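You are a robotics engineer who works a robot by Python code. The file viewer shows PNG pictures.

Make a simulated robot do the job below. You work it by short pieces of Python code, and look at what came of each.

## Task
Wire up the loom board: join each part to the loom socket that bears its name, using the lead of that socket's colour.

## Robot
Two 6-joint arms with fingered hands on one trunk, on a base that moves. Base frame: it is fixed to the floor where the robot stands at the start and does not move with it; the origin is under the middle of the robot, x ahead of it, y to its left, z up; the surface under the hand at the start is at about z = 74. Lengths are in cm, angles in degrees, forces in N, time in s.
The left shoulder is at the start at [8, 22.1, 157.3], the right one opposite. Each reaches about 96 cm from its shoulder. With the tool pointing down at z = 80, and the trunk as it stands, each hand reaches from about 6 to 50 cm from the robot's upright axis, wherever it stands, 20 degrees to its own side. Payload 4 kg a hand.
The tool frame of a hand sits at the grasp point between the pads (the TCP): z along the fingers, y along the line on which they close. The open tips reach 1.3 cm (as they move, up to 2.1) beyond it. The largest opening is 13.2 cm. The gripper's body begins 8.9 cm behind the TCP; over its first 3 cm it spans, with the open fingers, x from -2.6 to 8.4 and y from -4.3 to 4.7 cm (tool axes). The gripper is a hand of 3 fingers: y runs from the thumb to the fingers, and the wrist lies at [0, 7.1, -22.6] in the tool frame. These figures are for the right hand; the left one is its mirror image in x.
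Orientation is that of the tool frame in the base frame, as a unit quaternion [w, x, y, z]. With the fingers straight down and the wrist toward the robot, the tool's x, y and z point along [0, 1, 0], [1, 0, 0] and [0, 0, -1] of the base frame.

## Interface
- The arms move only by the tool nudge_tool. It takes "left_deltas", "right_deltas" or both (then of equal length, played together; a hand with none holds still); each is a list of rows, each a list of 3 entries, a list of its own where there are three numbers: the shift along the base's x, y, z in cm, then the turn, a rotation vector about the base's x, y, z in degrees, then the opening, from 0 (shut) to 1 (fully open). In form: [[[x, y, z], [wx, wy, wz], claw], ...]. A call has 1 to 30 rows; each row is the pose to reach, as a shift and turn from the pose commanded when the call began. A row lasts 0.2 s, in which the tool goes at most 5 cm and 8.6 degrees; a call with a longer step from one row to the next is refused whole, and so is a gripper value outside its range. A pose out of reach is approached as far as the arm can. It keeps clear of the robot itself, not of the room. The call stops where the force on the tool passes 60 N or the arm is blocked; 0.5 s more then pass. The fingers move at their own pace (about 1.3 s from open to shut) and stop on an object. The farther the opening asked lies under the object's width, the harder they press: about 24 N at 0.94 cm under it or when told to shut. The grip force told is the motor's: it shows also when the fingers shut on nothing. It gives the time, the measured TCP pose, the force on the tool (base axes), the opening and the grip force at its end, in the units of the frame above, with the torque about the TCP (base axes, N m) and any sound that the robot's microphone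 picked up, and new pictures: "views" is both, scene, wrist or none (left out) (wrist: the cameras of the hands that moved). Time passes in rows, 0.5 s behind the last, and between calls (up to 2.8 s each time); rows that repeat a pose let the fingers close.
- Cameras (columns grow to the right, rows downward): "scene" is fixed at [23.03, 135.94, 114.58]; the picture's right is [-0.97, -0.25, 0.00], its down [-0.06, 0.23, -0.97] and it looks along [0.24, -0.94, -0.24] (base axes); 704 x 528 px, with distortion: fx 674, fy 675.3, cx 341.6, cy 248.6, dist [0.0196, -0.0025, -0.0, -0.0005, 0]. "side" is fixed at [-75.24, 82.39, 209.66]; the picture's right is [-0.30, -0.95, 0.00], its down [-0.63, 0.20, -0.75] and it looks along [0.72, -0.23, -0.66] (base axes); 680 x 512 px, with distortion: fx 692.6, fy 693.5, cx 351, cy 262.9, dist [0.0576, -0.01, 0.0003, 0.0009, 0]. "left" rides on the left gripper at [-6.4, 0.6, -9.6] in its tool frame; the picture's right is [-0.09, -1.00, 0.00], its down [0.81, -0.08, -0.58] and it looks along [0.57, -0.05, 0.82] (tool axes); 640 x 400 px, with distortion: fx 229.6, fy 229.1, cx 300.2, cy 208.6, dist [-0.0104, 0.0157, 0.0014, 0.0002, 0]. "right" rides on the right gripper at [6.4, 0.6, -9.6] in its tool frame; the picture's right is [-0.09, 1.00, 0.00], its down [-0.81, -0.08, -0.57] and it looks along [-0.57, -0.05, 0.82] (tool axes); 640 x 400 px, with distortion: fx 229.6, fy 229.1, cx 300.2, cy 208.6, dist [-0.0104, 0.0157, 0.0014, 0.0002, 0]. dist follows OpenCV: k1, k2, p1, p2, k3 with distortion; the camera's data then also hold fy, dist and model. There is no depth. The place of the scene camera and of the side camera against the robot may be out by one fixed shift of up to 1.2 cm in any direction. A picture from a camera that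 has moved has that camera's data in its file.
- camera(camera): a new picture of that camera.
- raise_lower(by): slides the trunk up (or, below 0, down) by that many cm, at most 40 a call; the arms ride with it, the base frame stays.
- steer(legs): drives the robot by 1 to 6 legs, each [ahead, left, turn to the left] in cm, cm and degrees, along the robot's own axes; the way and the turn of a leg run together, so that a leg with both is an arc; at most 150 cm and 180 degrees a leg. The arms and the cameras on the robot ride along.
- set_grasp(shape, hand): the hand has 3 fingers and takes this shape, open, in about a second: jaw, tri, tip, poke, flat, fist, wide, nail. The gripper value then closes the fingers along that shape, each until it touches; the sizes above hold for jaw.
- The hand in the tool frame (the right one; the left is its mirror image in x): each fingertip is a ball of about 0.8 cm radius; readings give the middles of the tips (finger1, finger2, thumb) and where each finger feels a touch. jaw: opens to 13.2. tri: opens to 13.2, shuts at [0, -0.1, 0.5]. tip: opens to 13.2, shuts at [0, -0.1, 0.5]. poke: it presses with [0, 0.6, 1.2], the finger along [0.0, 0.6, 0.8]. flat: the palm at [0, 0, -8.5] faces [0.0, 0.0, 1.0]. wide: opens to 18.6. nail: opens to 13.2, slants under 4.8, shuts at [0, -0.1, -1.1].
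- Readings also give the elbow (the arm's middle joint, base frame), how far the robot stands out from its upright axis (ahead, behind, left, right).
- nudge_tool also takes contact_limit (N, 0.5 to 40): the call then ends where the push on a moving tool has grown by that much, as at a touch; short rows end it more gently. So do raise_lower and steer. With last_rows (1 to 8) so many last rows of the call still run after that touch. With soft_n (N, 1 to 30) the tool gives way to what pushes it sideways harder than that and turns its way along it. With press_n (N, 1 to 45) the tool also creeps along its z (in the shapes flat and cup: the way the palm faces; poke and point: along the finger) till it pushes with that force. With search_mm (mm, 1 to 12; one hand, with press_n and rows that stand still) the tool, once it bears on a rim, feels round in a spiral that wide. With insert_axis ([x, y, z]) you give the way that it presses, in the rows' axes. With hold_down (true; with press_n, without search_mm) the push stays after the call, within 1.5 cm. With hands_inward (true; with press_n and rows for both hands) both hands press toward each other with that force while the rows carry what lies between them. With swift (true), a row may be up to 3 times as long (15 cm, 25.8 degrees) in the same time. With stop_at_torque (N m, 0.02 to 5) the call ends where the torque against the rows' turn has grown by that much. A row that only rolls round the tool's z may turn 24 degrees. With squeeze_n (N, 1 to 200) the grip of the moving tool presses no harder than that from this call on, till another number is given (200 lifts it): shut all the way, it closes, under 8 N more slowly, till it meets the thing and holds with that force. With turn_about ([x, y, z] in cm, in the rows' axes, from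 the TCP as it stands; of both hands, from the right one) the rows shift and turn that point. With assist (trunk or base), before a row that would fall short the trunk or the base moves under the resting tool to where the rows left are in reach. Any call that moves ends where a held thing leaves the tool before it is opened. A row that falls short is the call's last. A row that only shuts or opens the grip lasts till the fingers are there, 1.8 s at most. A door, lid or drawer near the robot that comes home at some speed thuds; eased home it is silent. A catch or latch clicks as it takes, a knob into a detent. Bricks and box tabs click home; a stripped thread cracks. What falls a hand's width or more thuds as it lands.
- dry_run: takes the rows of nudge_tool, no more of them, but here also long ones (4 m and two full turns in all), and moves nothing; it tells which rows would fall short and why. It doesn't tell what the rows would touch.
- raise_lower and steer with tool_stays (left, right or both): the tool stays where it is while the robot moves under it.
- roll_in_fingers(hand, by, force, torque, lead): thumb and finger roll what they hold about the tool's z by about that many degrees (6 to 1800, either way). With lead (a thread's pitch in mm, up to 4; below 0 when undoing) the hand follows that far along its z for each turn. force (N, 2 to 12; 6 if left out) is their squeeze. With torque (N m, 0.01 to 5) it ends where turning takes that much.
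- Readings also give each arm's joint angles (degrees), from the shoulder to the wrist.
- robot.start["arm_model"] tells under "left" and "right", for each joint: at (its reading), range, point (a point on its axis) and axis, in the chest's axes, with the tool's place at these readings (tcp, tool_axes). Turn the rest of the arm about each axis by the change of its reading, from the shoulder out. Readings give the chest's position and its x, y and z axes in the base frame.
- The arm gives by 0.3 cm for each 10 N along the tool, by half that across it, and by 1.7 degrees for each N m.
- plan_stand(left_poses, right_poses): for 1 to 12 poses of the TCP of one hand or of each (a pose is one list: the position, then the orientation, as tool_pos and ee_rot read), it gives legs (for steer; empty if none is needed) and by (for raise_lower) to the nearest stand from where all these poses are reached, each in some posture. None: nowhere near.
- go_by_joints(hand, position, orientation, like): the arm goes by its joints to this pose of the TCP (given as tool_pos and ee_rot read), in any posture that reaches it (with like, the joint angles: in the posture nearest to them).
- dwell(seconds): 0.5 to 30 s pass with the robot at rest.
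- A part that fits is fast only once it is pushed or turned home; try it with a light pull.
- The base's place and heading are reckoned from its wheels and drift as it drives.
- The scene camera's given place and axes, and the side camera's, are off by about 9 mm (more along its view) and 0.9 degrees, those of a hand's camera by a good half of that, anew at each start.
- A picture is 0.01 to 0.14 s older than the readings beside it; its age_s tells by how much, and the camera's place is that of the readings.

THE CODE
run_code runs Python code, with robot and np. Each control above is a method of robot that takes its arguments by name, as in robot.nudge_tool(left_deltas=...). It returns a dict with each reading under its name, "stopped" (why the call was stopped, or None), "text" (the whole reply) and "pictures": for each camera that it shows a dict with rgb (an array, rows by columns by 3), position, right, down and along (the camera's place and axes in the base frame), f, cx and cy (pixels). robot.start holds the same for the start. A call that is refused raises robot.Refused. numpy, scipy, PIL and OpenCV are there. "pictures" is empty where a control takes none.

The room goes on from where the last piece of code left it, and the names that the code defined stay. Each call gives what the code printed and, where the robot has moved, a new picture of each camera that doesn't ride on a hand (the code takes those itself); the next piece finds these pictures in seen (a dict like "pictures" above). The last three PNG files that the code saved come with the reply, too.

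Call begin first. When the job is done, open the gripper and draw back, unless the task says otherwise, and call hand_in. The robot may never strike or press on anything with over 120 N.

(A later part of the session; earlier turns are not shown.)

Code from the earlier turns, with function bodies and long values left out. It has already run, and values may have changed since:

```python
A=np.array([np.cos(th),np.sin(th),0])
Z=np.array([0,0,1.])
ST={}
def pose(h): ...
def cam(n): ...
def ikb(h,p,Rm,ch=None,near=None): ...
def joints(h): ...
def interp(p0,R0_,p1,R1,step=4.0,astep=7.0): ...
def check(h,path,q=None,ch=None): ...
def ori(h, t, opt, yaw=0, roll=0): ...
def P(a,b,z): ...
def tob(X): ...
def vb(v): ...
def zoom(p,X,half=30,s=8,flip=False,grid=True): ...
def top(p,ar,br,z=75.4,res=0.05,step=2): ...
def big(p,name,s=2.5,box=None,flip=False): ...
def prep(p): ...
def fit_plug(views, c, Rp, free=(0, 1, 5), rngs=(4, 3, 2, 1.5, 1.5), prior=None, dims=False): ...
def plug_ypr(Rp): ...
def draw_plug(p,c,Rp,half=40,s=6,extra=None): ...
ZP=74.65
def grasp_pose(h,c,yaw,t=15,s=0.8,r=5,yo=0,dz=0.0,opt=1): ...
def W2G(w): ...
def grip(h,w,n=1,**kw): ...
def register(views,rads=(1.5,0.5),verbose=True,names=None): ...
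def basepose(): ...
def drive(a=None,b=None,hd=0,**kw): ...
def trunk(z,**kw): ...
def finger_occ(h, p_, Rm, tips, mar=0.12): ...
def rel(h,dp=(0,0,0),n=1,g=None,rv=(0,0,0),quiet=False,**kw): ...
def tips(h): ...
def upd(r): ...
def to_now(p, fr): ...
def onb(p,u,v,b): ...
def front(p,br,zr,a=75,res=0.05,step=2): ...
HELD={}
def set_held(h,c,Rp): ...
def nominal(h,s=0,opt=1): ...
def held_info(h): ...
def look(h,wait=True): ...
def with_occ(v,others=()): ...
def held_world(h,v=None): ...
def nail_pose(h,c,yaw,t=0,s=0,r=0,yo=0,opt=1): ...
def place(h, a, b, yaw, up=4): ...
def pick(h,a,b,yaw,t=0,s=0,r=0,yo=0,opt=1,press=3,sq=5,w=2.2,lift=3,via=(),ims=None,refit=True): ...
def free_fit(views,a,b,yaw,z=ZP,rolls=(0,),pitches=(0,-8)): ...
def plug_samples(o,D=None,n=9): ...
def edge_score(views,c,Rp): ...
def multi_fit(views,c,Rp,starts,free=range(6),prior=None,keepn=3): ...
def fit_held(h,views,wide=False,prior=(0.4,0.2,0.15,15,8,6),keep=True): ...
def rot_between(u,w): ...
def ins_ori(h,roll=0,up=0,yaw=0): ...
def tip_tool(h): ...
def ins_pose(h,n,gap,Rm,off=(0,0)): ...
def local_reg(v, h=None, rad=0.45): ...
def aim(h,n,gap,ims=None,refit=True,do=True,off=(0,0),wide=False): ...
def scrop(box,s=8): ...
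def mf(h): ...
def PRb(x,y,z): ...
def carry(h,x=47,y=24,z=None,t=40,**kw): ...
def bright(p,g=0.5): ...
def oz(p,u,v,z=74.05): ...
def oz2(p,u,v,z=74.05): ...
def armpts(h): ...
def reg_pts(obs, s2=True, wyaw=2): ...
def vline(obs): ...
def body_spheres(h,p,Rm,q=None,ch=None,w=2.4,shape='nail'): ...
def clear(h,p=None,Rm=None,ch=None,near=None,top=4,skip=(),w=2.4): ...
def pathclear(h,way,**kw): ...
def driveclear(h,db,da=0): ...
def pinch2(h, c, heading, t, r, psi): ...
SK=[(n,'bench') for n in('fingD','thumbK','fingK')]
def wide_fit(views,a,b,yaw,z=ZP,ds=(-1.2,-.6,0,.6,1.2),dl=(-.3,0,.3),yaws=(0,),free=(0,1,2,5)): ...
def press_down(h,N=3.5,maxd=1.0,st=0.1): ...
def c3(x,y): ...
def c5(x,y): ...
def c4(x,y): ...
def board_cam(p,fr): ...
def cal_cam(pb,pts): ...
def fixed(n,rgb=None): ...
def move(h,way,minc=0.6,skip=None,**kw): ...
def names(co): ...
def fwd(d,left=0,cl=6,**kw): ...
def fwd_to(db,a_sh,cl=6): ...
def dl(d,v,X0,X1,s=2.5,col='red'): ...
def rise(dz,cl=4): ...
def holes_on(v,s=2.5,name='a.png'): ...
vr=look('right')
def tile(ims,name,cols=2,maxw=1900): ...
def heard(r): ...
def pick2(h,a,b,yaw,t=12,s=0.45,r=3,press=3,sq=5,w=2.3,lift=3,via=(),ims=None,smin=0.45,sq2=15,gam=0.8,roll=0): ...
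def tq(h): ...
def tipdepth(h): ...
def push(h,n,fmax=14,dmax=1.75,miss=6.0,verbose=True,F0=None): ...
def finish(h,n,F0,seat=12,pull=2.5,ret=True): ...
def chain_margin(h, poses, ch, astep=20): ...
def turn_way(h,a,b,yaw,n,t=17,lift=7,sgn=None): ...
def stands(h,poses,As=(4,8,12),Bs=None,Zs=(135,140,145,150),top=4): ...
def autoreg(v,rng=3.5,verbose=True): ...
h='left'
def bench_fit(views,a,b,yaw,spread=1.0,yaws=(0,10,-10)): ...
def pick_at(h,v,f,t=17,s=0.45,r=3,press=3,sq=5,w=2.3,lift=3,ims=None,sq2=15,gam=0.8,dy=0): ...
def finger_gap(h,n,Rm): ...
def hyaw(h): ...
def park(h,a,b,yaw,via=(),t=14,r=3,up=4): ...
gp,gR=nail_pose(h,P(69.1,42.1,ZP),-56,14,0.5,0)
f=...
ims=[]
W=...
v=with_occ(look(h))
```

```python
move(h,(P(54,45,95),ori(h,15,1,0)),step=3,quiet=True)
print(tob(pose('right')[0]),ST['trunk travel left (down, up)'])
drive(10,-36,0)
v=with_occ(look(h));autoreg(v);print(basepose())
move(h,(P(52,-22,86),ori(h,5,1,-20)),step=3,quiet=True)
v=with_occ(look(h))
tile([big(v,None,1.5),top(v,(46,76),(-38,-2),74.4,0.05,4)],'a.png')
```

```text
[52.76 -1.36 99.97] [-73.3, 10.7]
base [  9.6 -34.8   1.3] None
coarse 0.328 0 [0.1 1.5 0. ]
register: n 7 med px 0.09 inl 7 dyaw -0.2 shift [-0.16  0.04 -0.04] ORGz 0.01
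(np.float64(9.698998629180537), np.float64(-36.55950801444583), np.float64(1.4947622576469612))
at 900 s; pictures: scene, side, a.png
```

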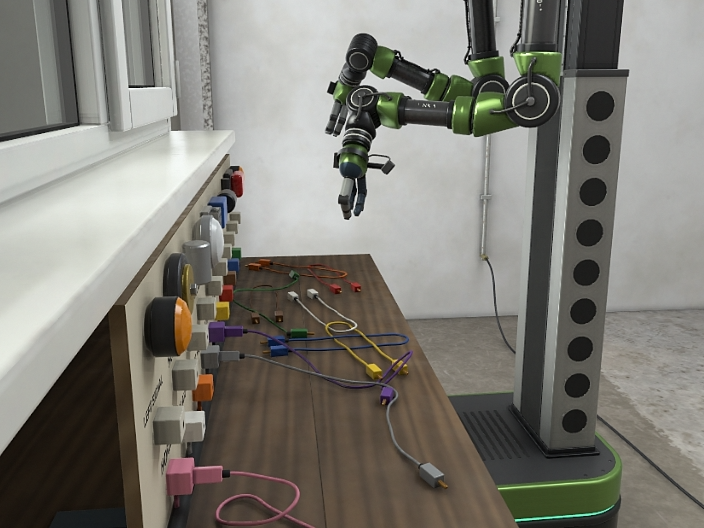

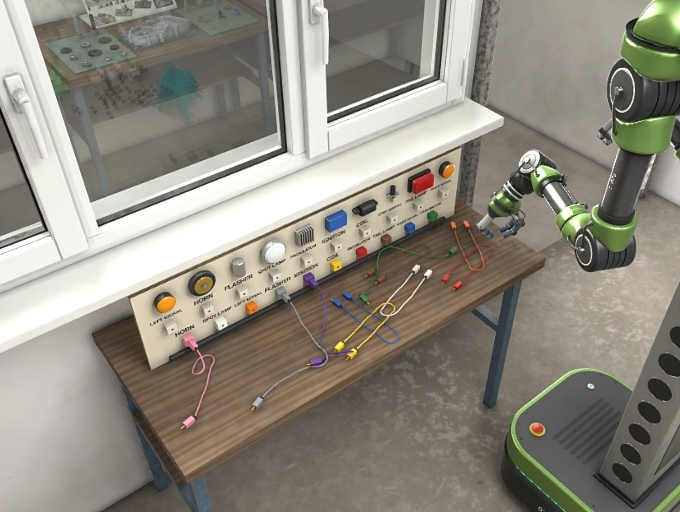

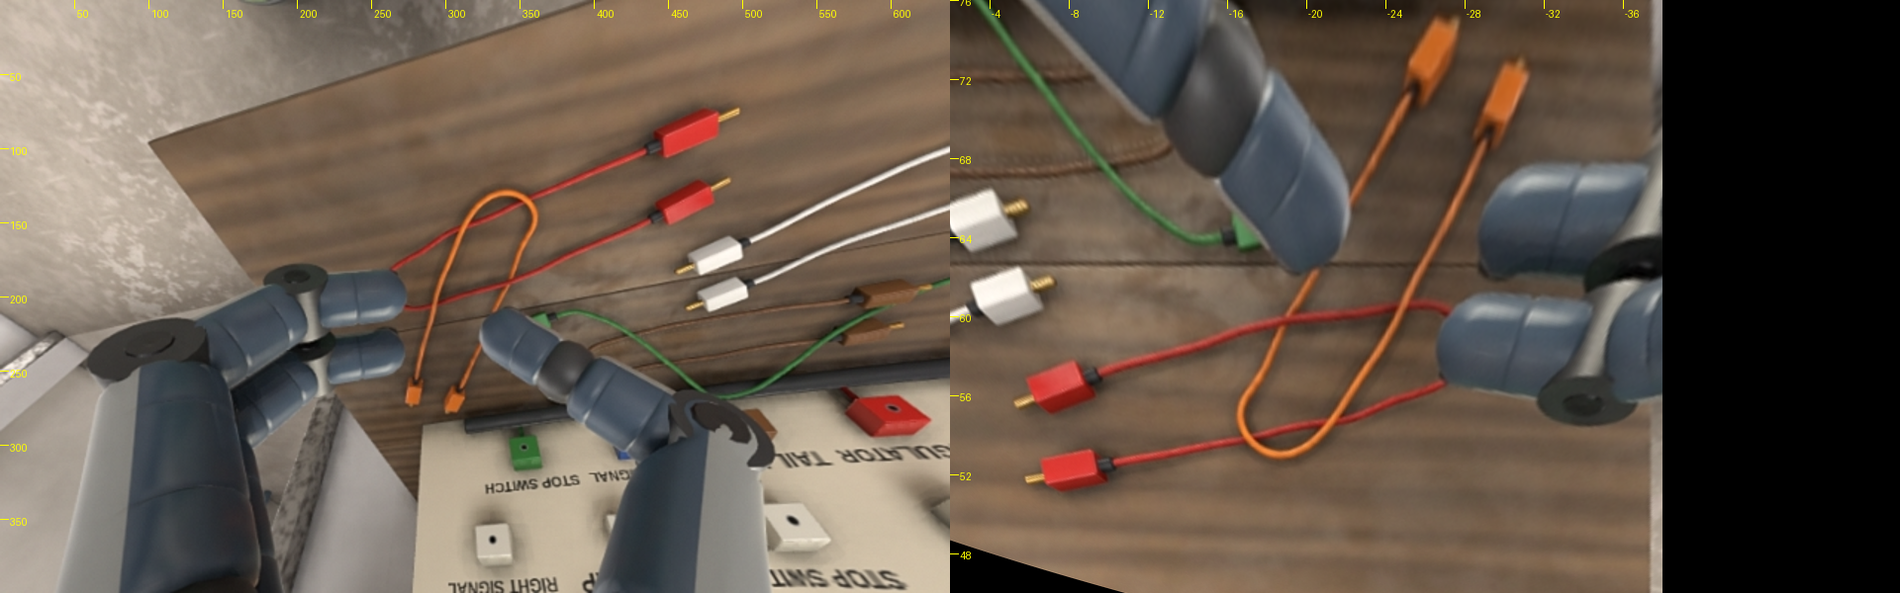

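```python
ims=[]
try: f=pick2(h,70.6,-30,-28,t=17,s=0.55,r=3,ims=ims,via=[(P(64,-27,84),ori(h,17,1,-28))])
finally:
    if ims: tile(ims,'a.png',3)
```

```text
bench fit [ 70.32 -29.59  74.65] -24.9 s 0.844
  z plan 74.08 74.23 74.23 74.09 w 0.91
  expect c_tool [ 0.41 -0.23 -0.54] yaw -0.4 pin-up -17.0 roll 2.9 tip_tool [ 2.8  -0.21  0.19]
   tips [[-1.21, 1.03, -1.19], [1.19, 1.14, -1.05], [-0.06, -1.03, -1.24]] touch [[-1.11, 0.35, -0.48], [0.81, 0.68, -0.29], [0.22, -0.68, -0.54]] w 0.56 gf 15.2
  (2nd c_tool [ 0.63 -0.19 -0.26] yaw 6.2 pin-up -25.3 roll 23.7 tip_tool [ 2.87 -0.44  0.81] s 0.484
  held c_tool [ 0.03 -0.15 -0.68] yaw 8.3 pin-up -13.8 roll 42.5 tip_tool [ 2.43 -0.51 -0.09] s 0.508
at 910 s; pictures: scene, side, a.png
```

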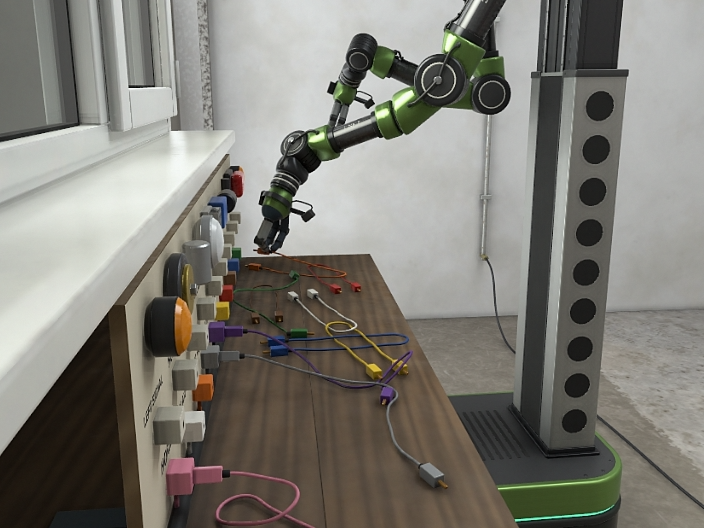

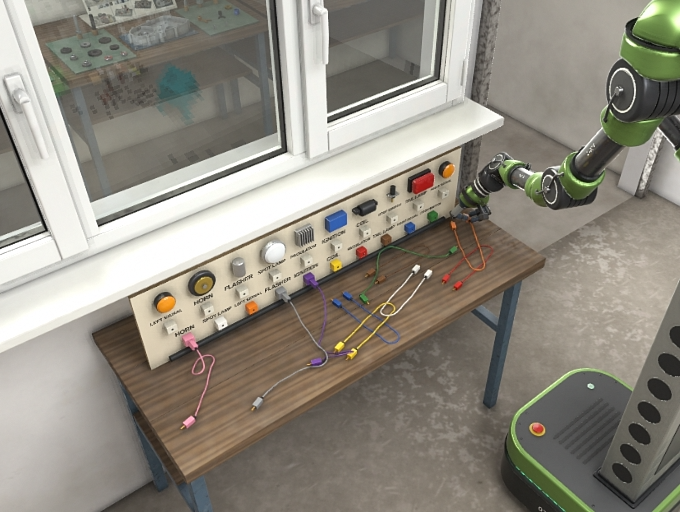

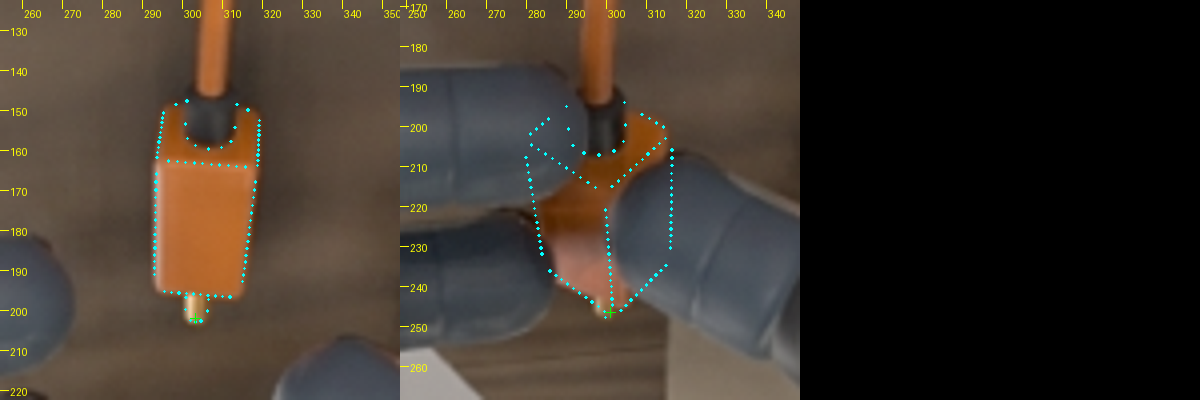

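```python
gp,gR=nail_pose(h,P(68.5,-29,ZP),-28,17,0.55,3)
move(h,[(gp+1*Z,gR)],step=1,quiet=True);move(h,(gp+0.1*Z,gR),step=0.2,contact_limit=2.5,quiet=True,minc=0.2)
grip(h,2.3);HELD.pop(h)
ims=[]
try: f=pick2(h,68.5,-29,-25,t=17,s=0.5,r=-2,ims=ims)
finally:
    if ims: tile(ims,'a.png',3)
```

```text
STOPPED stopped in row 5 (left hand): the force on the tool changed by as much as was asked; the commanded pose now lies on the row's line, as far along as the tool got
  bench fit [ 68.8  -28.93  74.65] -19.8 s 0.826
  z plan 74.23 74.31 74.2 74.23 w 0.89
  expect c_tool [ 0.23 -0.08 -0.49] yaw -0.2 pin-up -17.1 roll -2.0 tip_tool [ 2.62 -0.07  0.24]
   tips [[-1.2, 1.11, -1.05], [1.25, 1.02, -1.11], [0.04, -1.13, -1.26]] touch [[-1.06, 0.71, -0.8], [1.02, 0.58, -0.37], [0.06, -0.53, -0.81]] w 0.73 gf 10.1
  (2nd c_tool [ 0.14 -0.18 -0.47] yaw 12.3 pin-up -21.0 roll 26.7 tip_tool [ 2.42 -0.67  0.43] s 0.592
  held c_tool [ 0.12 -0.18 -0.49] yaw 12.7 pin-up -21.0 roll 27.4 tip_tool [ 2.39 -0.69  0.4 ] s 0.594
at 923 s; pictures: scene, side, a.png
```

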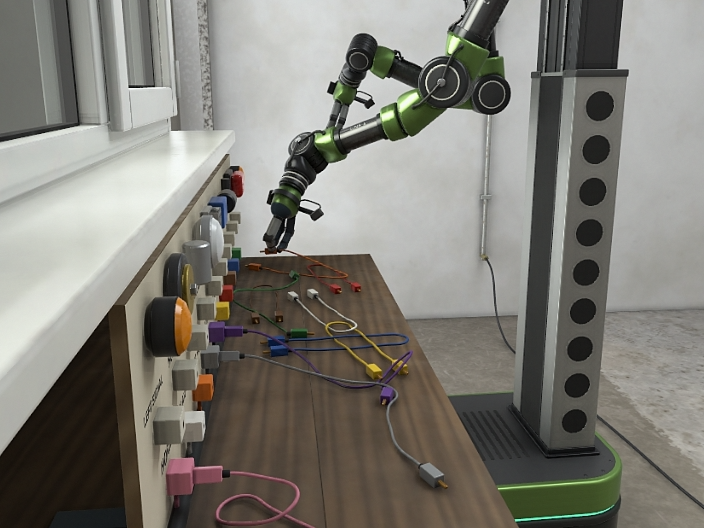

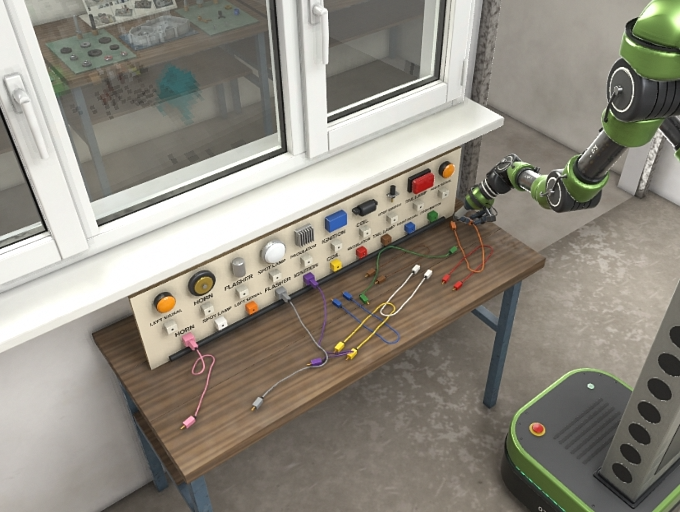

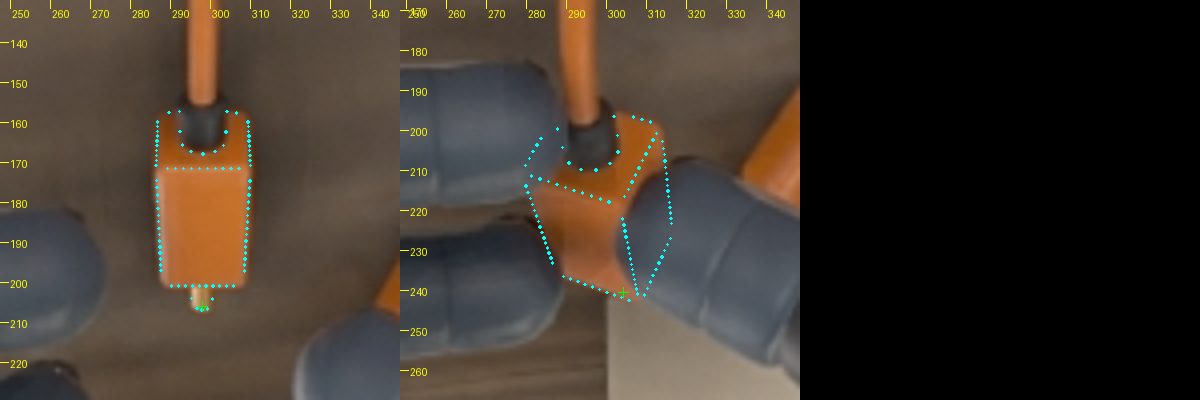

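```python
ims=[];box=(215,130,425,340)
W=[[(P(65,-27,84),ori(h,22,1,-20)),(P(58,-23,91),ori(h,30,1,-15))],[(P(55,-20,100),ori(h,40,1,-10))]]
for w_ in W:
    move(h,w_,step=1.5,astep=5,quiet=True);ims.append(scrop(box,3))
for dz in (5,5):
    r=upd(robot.raise_lower(by=float(dz),contact_limit=3));ims.append(scrop(box,3));print(r['stopped'],tob(pose(h)[0]),vb(ST[h+'_force']))
tips(h)
tile(ims,'a.png',2)
```

```text
None [ 54.96 -20.1  104.99] [ 0.1  -0.03 -1.  ]
None [ 55.06 -19.91 109.98] [ 0.44 -0.25 -0.6 ]
   tips [[-1.2, 1.11, -1.05], [1.21, 1.06, -0.99], [0.04, -1.13, -1.26]] touch [[-0.81, 0.73, -0.72], [0.77, 0.56, -0.4], [0.06, -0.68, -0.95]] w 0.69 gf 10.1
at 937 s; pictures: scene, side, a.png
```

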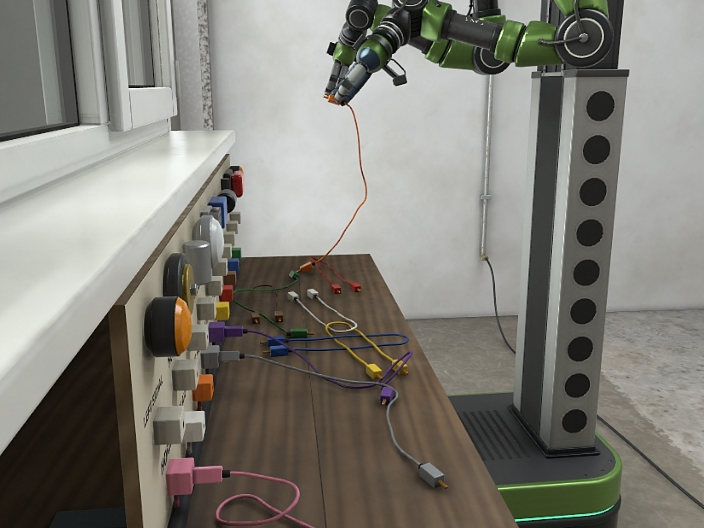

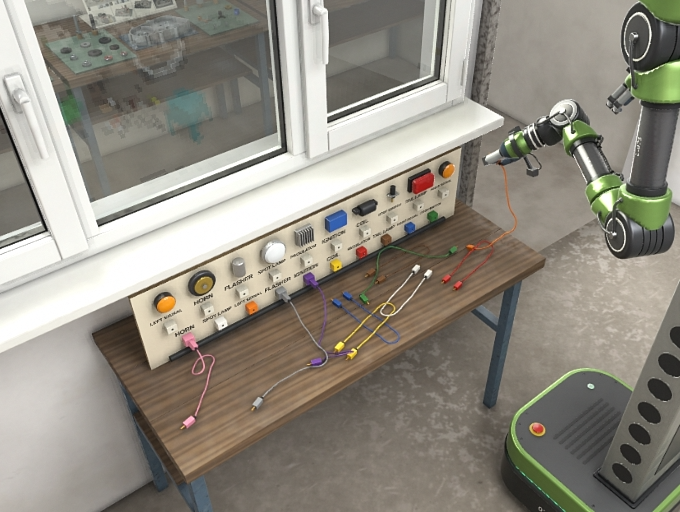

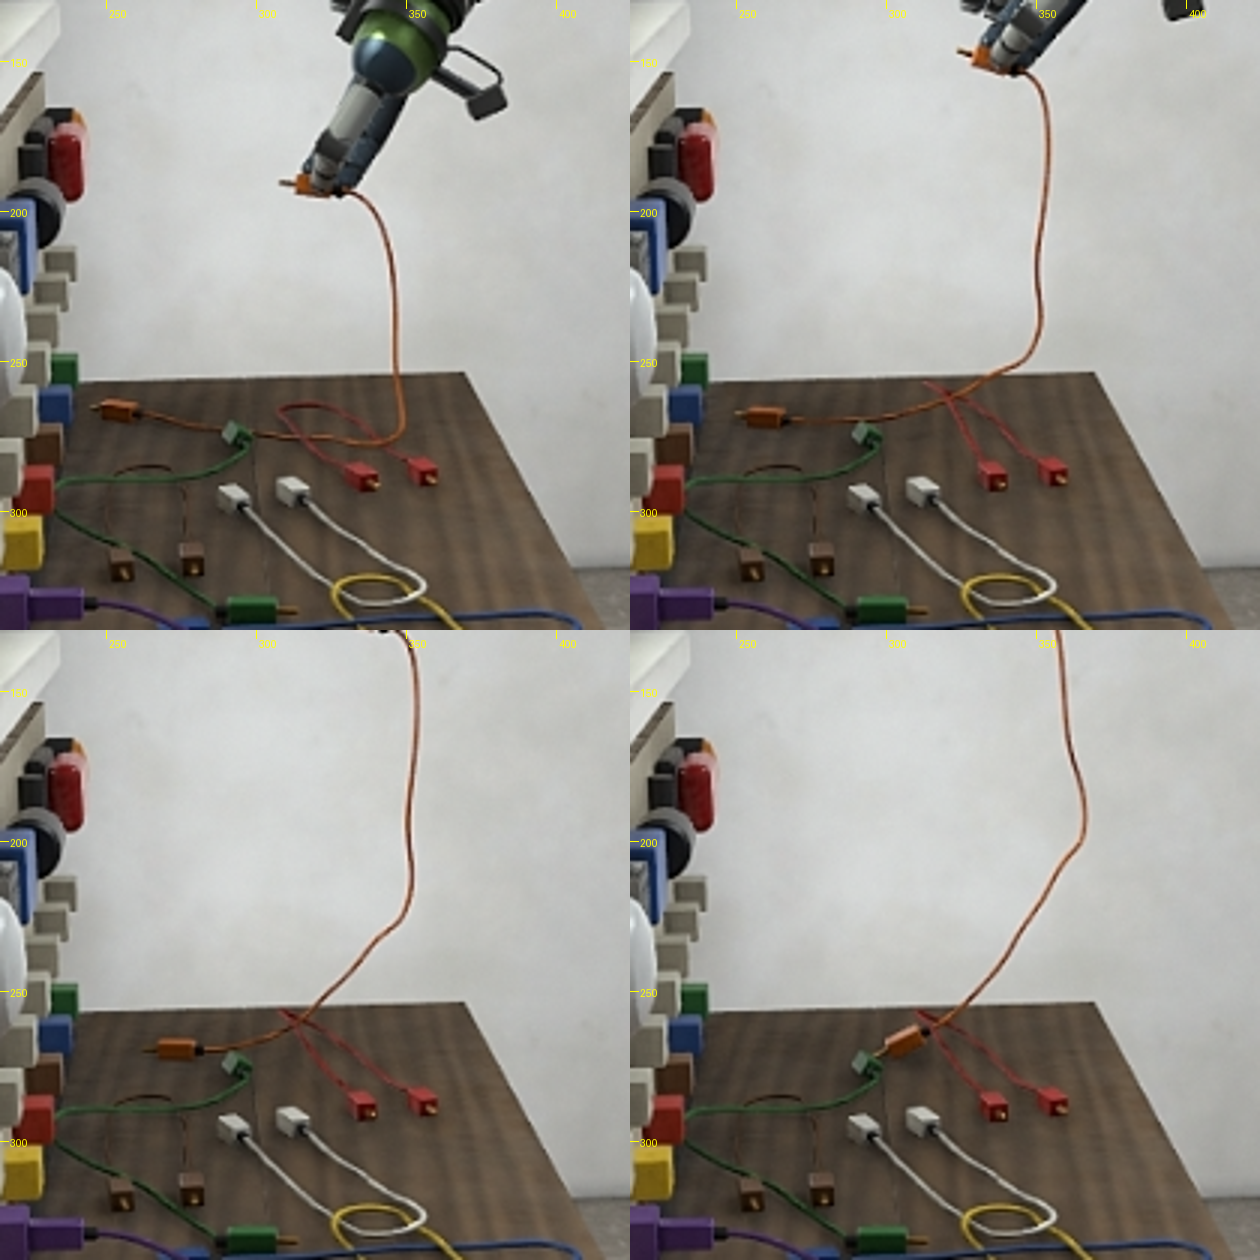

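```python
ims=[];box=(270,190,400,310)
for k in range(4):
    move(h,(pose(h)[0]+2.5*Z-0.3*A,ori(h,43+3*k,1,-10)),step=0.6,astep=2,quiet=True);upd(robot.dwell(seconds=0.5));ims.append(scrop(box,3.5))
print(tob(pose(h)[0]),joints(h))
tile(ims,'a.png',4)
```

```text
[ 53.7  -19.78 120.  ] [-30.5 -24.5   0.  140.9 -54.1 -83.3 -61.2]
at 945 s; pictures: scene, side, a.png
```

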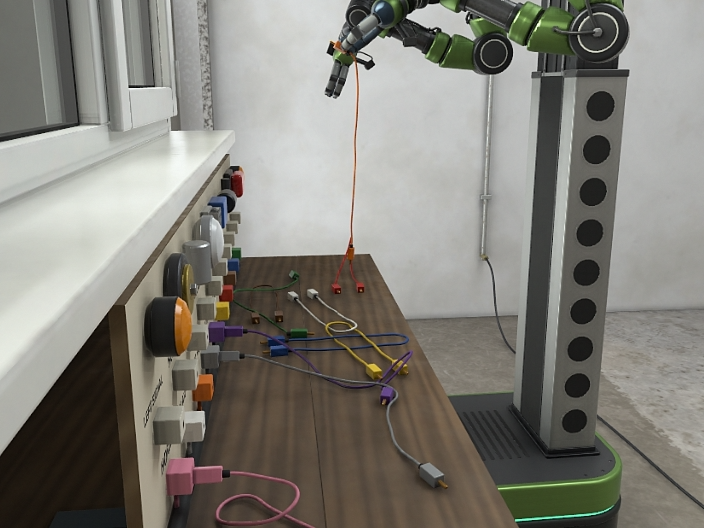

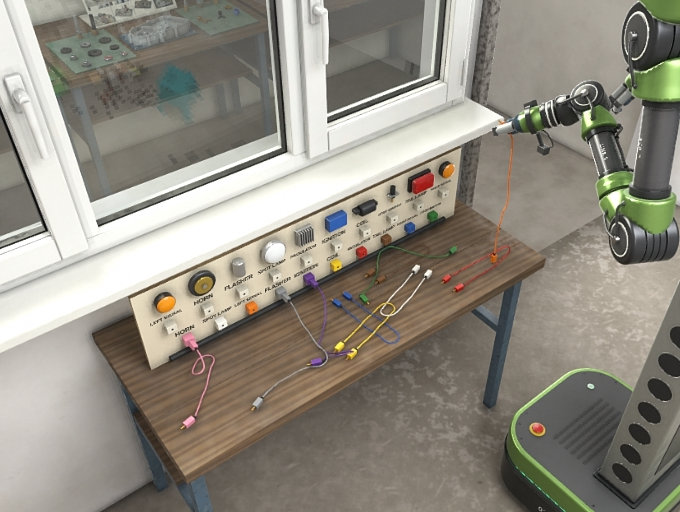

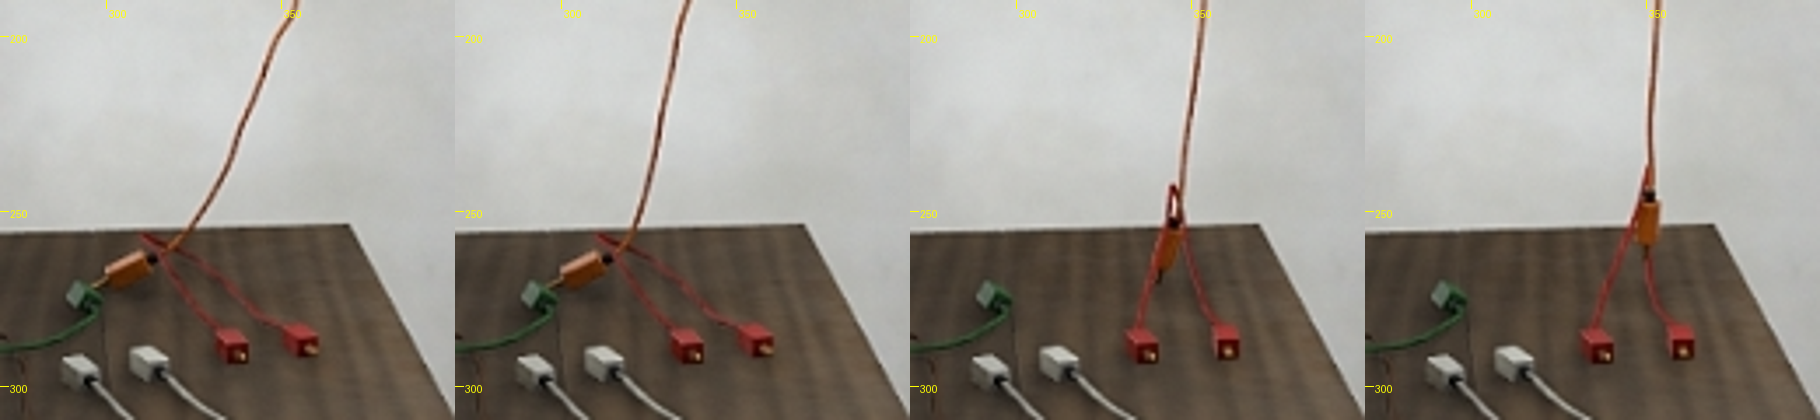

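```python
print(tob(pose('right')[0]))
move('right',(P(50,-42,88),ori('right',50,1,75)),step=3,quiet=True)
vr=look('right')
tile([zoom(vr,P(52,-20,78),70,5),big(cam('side'),None,7,(430,215,530,315))],'a.png')
```

```text
[ 52.62 -66.73 110.17]
Traceback (most recent call last):
  File "code149", line 2, in <module>
    move('right',(P(50,-42,88),ori('right',50,1,75)),step=3,quiet=True)
    ~~~~^^^^^^^^^^^^^^^^^^^^^^^^^^^^^^^^^^^^^^^^^^^^^^^^^^^^^^^^^^^^^^^
  File "code69", line 17, in move
    return _move0(h,w2,**kw)
  File "code7", line 70, in move
    if (m<minm or j>45) and not force: raise Halt(f'path bad: margin {m} jump {j} q {q}')
                                       ^^^^^^^^^^^^^^^^^^^^^^^^^^^^^^^^^^^^^^^^^^^^^^^^^^
Halt: path bad: margin 15.6 jump 155.8 q [  -2.72  -18.41    0.     81.88 -103.04   20.64  -26.36]
at 945 s; pictures: none, as the robot has not moved
```

```python
for t,y in ((30,60),(25,75),(35,45)):
    w_=(P(52,-38,88),ori('right',t,1,y));print(t,y,check('right',interp(*pose('right'),*w_)))
move('right',(P(52,-38,88),ori('right',30,1,60)),step=3,quiet=True)
vr=look('right')
tile([zoom(vr,P(52,-20,78),70,5),big(cam('side'),None,7,(430,215,530,315))],'a.png')
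```

```text
30 60 (np.float64(19.5), np.float64(6.5), array([-30.97, -14.25,   0.  ,  88.11, -40.76, -37.06, -81.49]))
25 75 (np.float64(19.3), np.float64(6.0), array([ -26.28,  -12.48,    0.  ,   88.25,  -21.68,  -32.49, -114.36]))
35 45 (np.float64(19.6), np.float64(6.8), array([-37.76, -14.63,   0.  ,  86.51, -53.82, -47.7 , -53.48]))
at 949 s; pictures: scene, side, a.png
```

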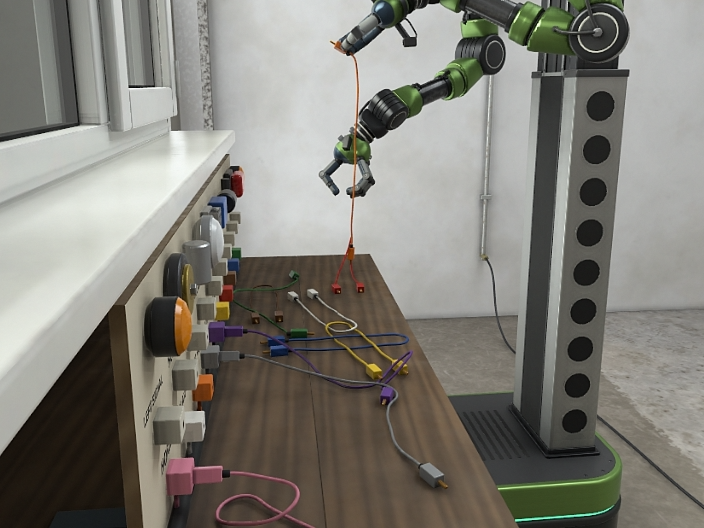

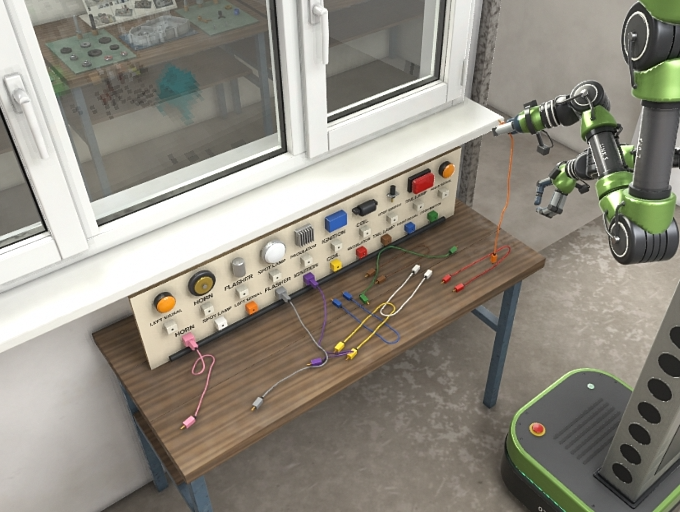

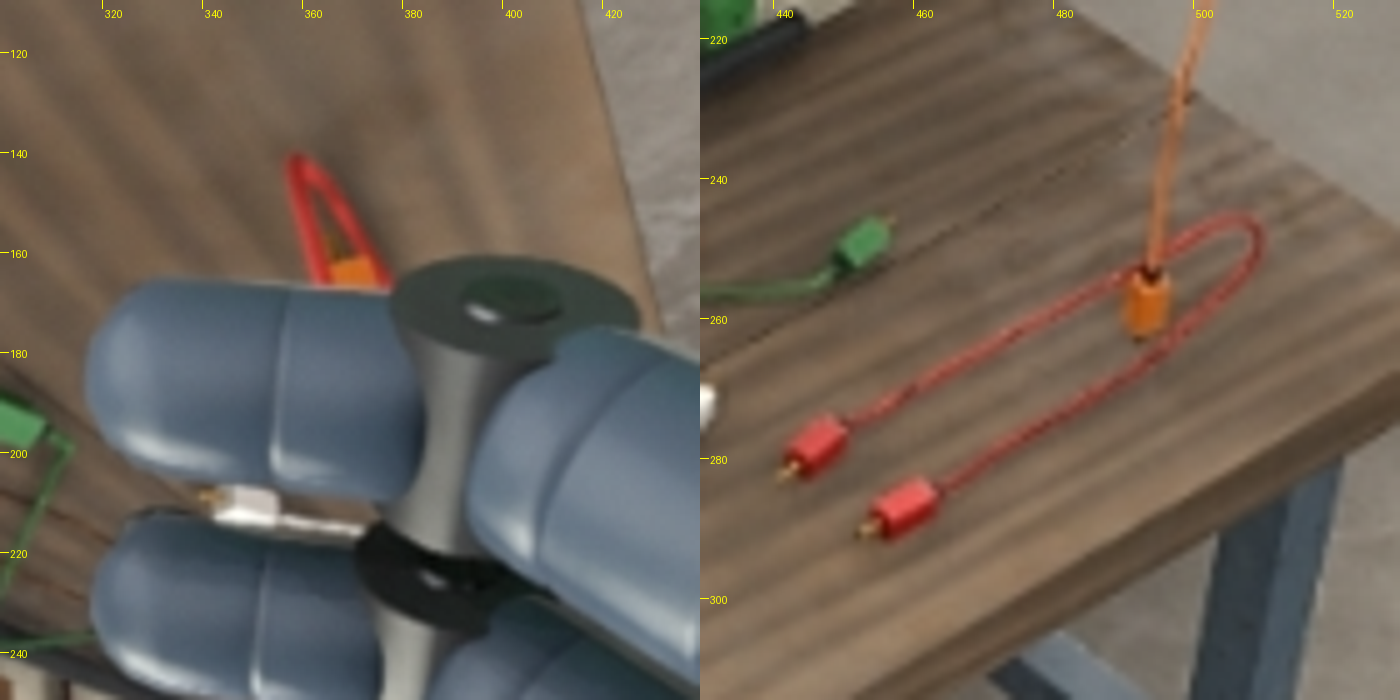

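```python
ims=[];box=(290,190,420,310)
for k in range(3):
    rel(h,(-2,0,0),4,quiet=True);upd(robot.dwell(seconds=0.7));ims.append(scrop(box,3.5))
print(tob(pose(h)[0]),joints(h))
ims.append(big(cam('side'),None,4.2,(430,215,530,315)))
tile(ims,'a.png',4)
```

```text
[ 47.83 -20.02 120.03] [-41.8 -33.8   0.  145.9 -59.3 -89.6 -51.9]
at 956 s; pictures: scene, side, a.png
```

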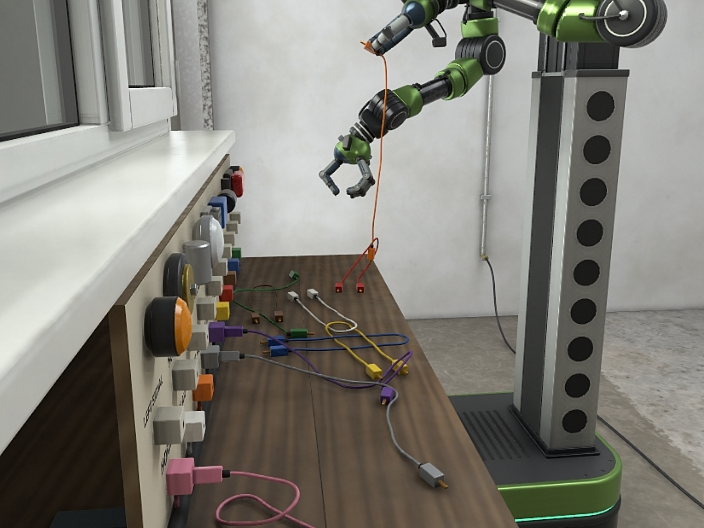

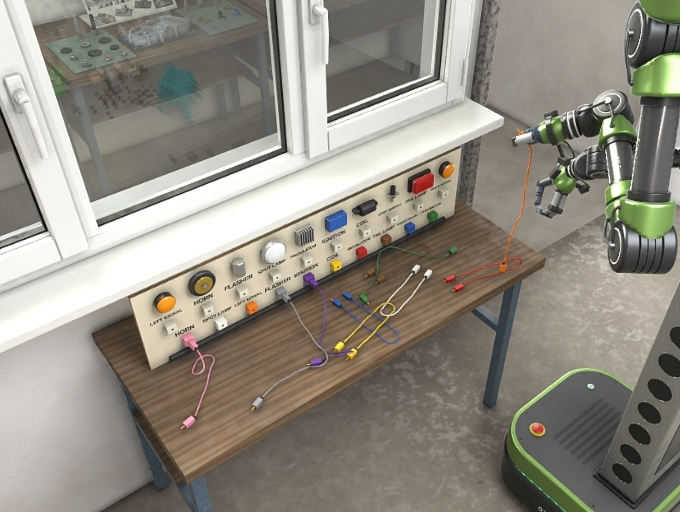

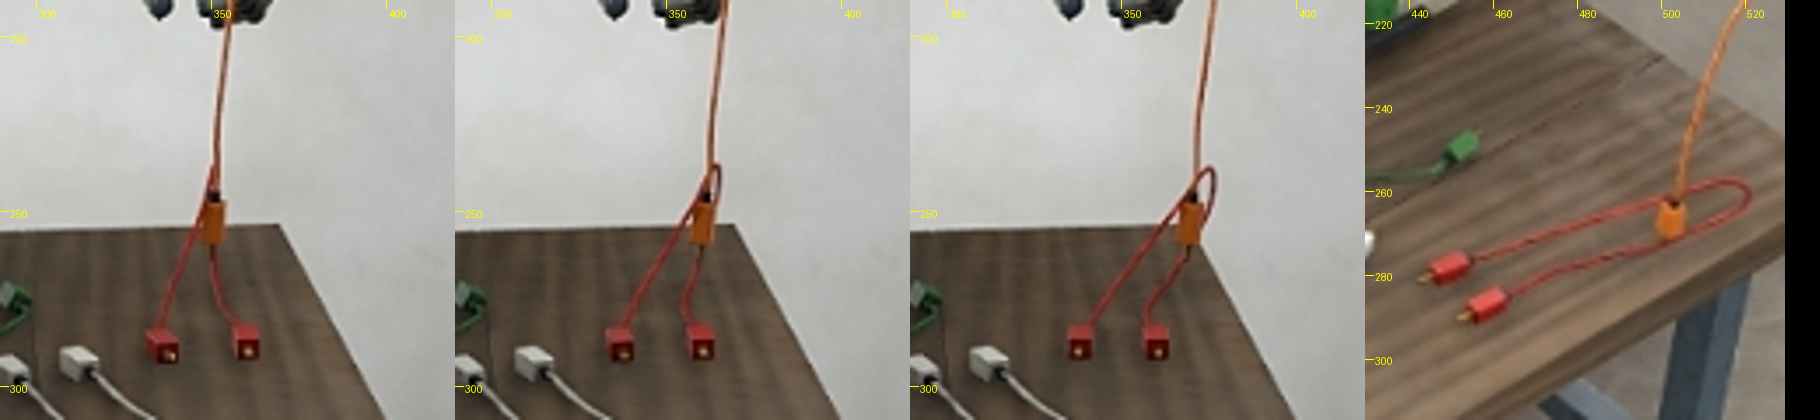

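```python
ims=[];box=(280,200,400,310)
for tgt in [(56,-20,119.5),(56.5,-20,116.5),(59,-20,114.5),(63,-20,112)]:
    move(h,(P(*tgt),ori(h,50,1,-10)),step=0.6,astep=2,quiet=True);upd(robot.dwell(seconds=0.7));ims.append(scrop(box,3.9))
ims.append(big(cam('side'),None,4.2,(430,215,530,315)))
tile(ims,'a.png',4)
```

```text
at 970 s; pictures: scene, side, a.png
```

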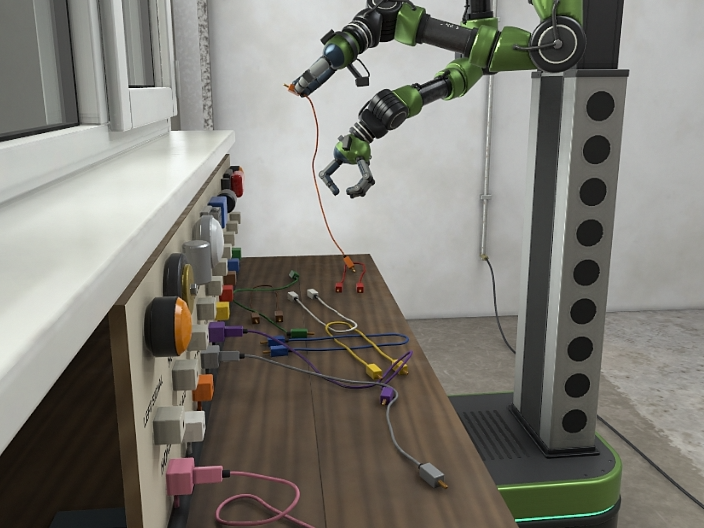

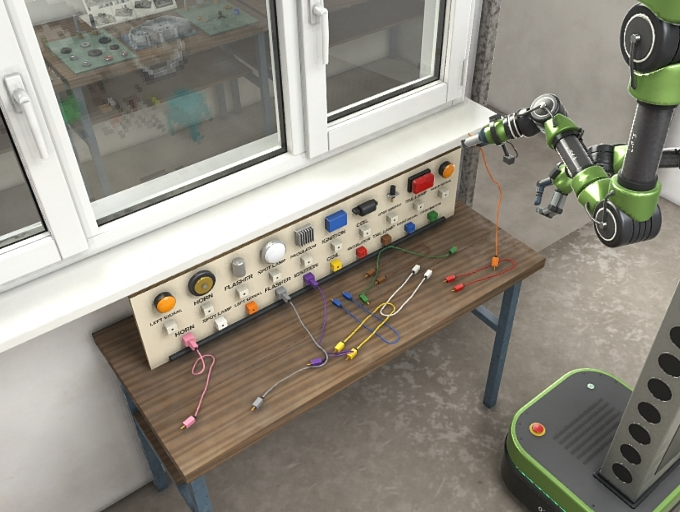

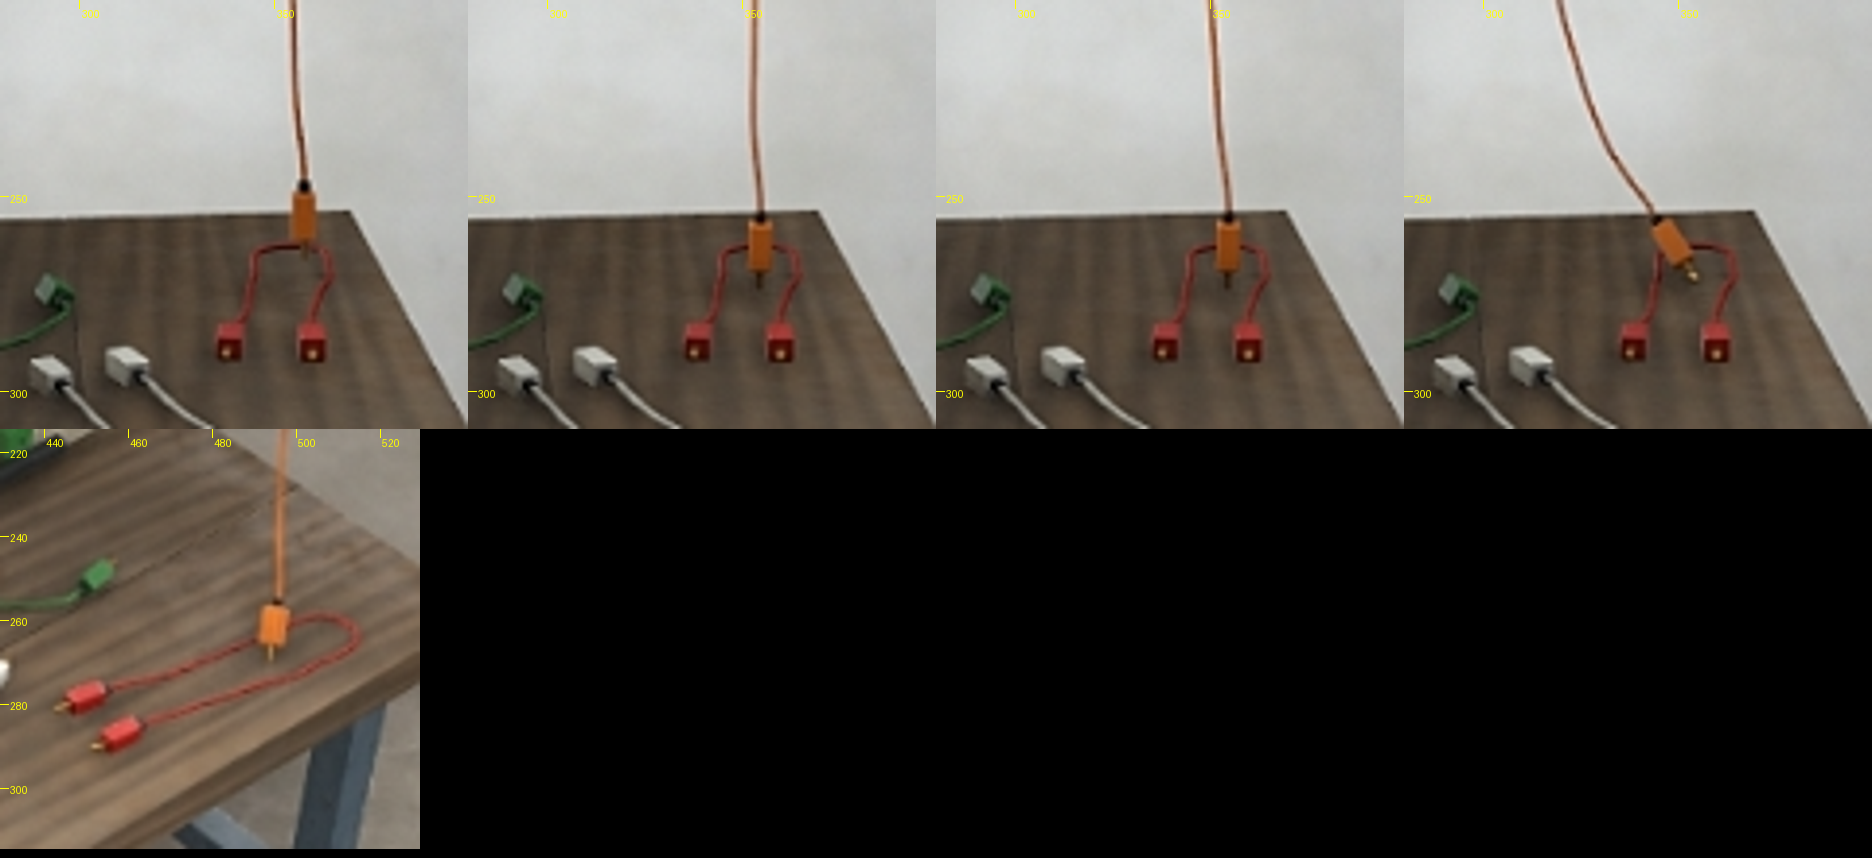

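```python
move(h,[(P(58,-20,116),None),(P(58,-20,119),None),(P(60,-20,124),ori(h,52,1,-10))],step=0.8,astep=2)
move('right',(PRb(42,-30,108),ori('right',20,1,0)),step=3,quiet=True)
tips(h)
drive(10,35,0)
tips(h);print(tob(pose(h)[0]))
vr=with_occ(look('right'));autoreg(vr);print(basepose(),tob(pose(h)[0]))
holes_on(vr,1.5)
```

```text
left t 973.9 pos [ 59.87 -19.95 123.92] F [ 0.48 -0.16 -0.6 ] w 0.69 gf 11.2 q [-24.1, -11.7, 0.0, 138.6, -49.5, -85.6, -72.7] stopped None
   tips [[-1.2, 1.11, -1.05], [1.21, 1.06, -0.99], [0.04, -1.13, -1.26]] touch [[-0.97, 0.69, -0.84], [0.94, 0.49, -0.36], [0.2, -0.6, -0.85]] w 0.69 gf 10.6
base [10.5 34.4  0.9] None
   tips [[-1.2, 1.11, -1.05], [1.21, 1.06, -0.99], [0.04, -1.13, -1.26]] touch [[-0.87, 0.72, -0.75], [0.89, 0.55, -0.29], [0.23, -0.59, -0.85]] w 0.69 gf 10.5
[ 60.59  49.75 123.93]
coarse 0.504 0 [ 0.1 -2.3  0. ]
register: n 6 med px 0.11 inl 6 dyaw -0.17 shift [0.02 0.14 0.04] ORGz 0.04
(np.float64(10.355486009014891), np.float64(36.394185829599344), np.float64(1.0610517356893183)) [ 60.59  51.99 123.9 ]
at 983 s; pictures: scene, side, a.png
```

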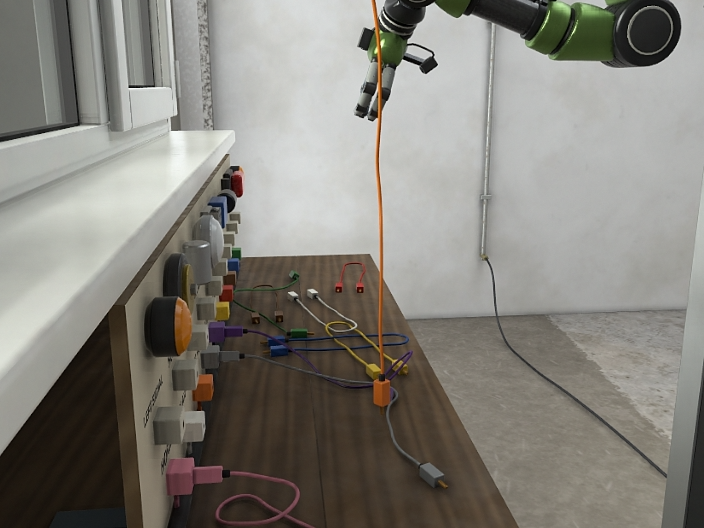

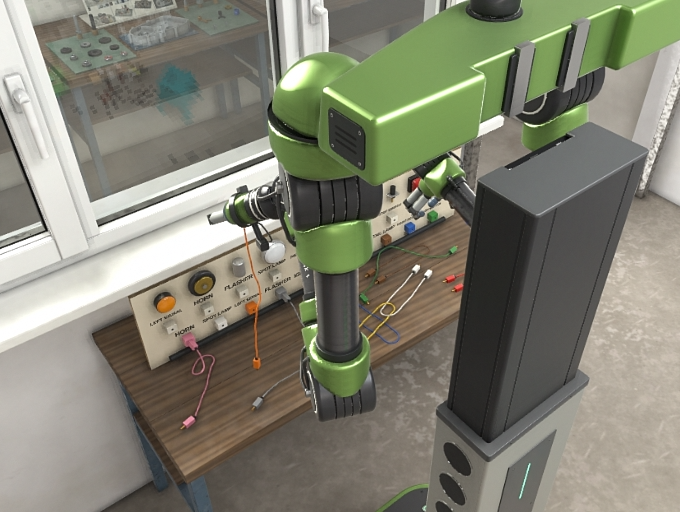

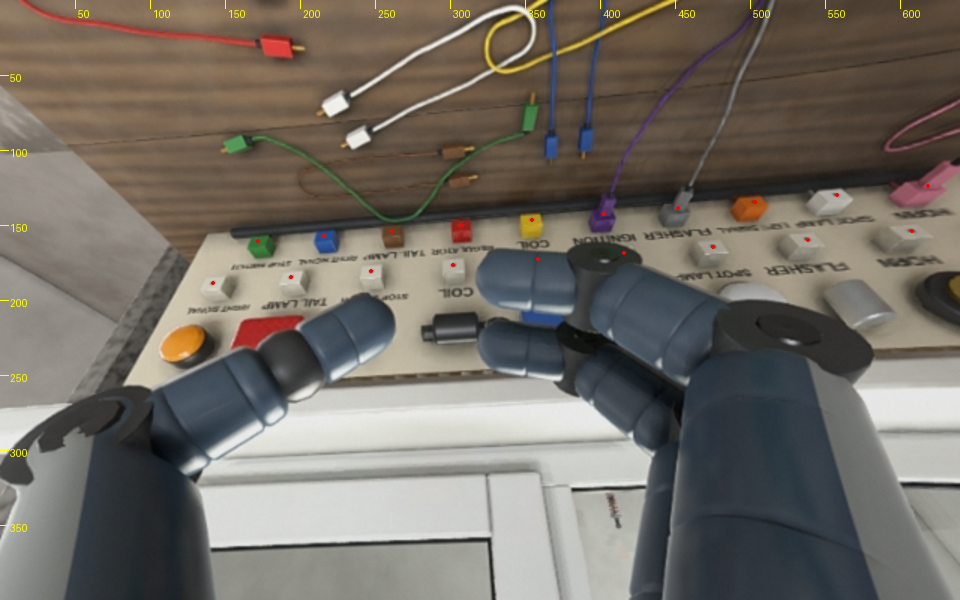

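```python
ims=[];box=(150,300,520,528)
move(h,(P(65.5,54,119.5),ori(h,50,1,0)),step=1.0,astep=3,quiet=True);upd(robot.dwell(seconds=1.5));ims.append(scrop(box,1.6))
move(h,[(P(65.5,54,116.3),None),(P(63.5,53.7,114),None),(P(60,53,110),ori(h,47,1,0))],step=0.7,astep=3,quiet=True);ims.append(scrop(box,1.6))
move(h,[(P(54,51,102),ori(h,38,1,0))],step=1.2,astep=4,quiet=True);ims.append(scrop(box,1.6))
r=upd(robot.raise_lower(by=-12.0));print(tob(pose(h)[0]),tob(pose('right')[0]));ims.append(scrop(box,1.6))
move(h,[(P(57,46,85),ori(h,25,1,0)),(P(63,44,82),ins_ori(h,0,0))],step=1.5,astep=4,quiet=True);ims.append(scrop(box,1.6))
tile(ims,'a.png',3)
```

```text
[54.05 51.03 90.09] [52.76  6.36 96.17]
at 999 s; pictures: scene, side, a.png
```

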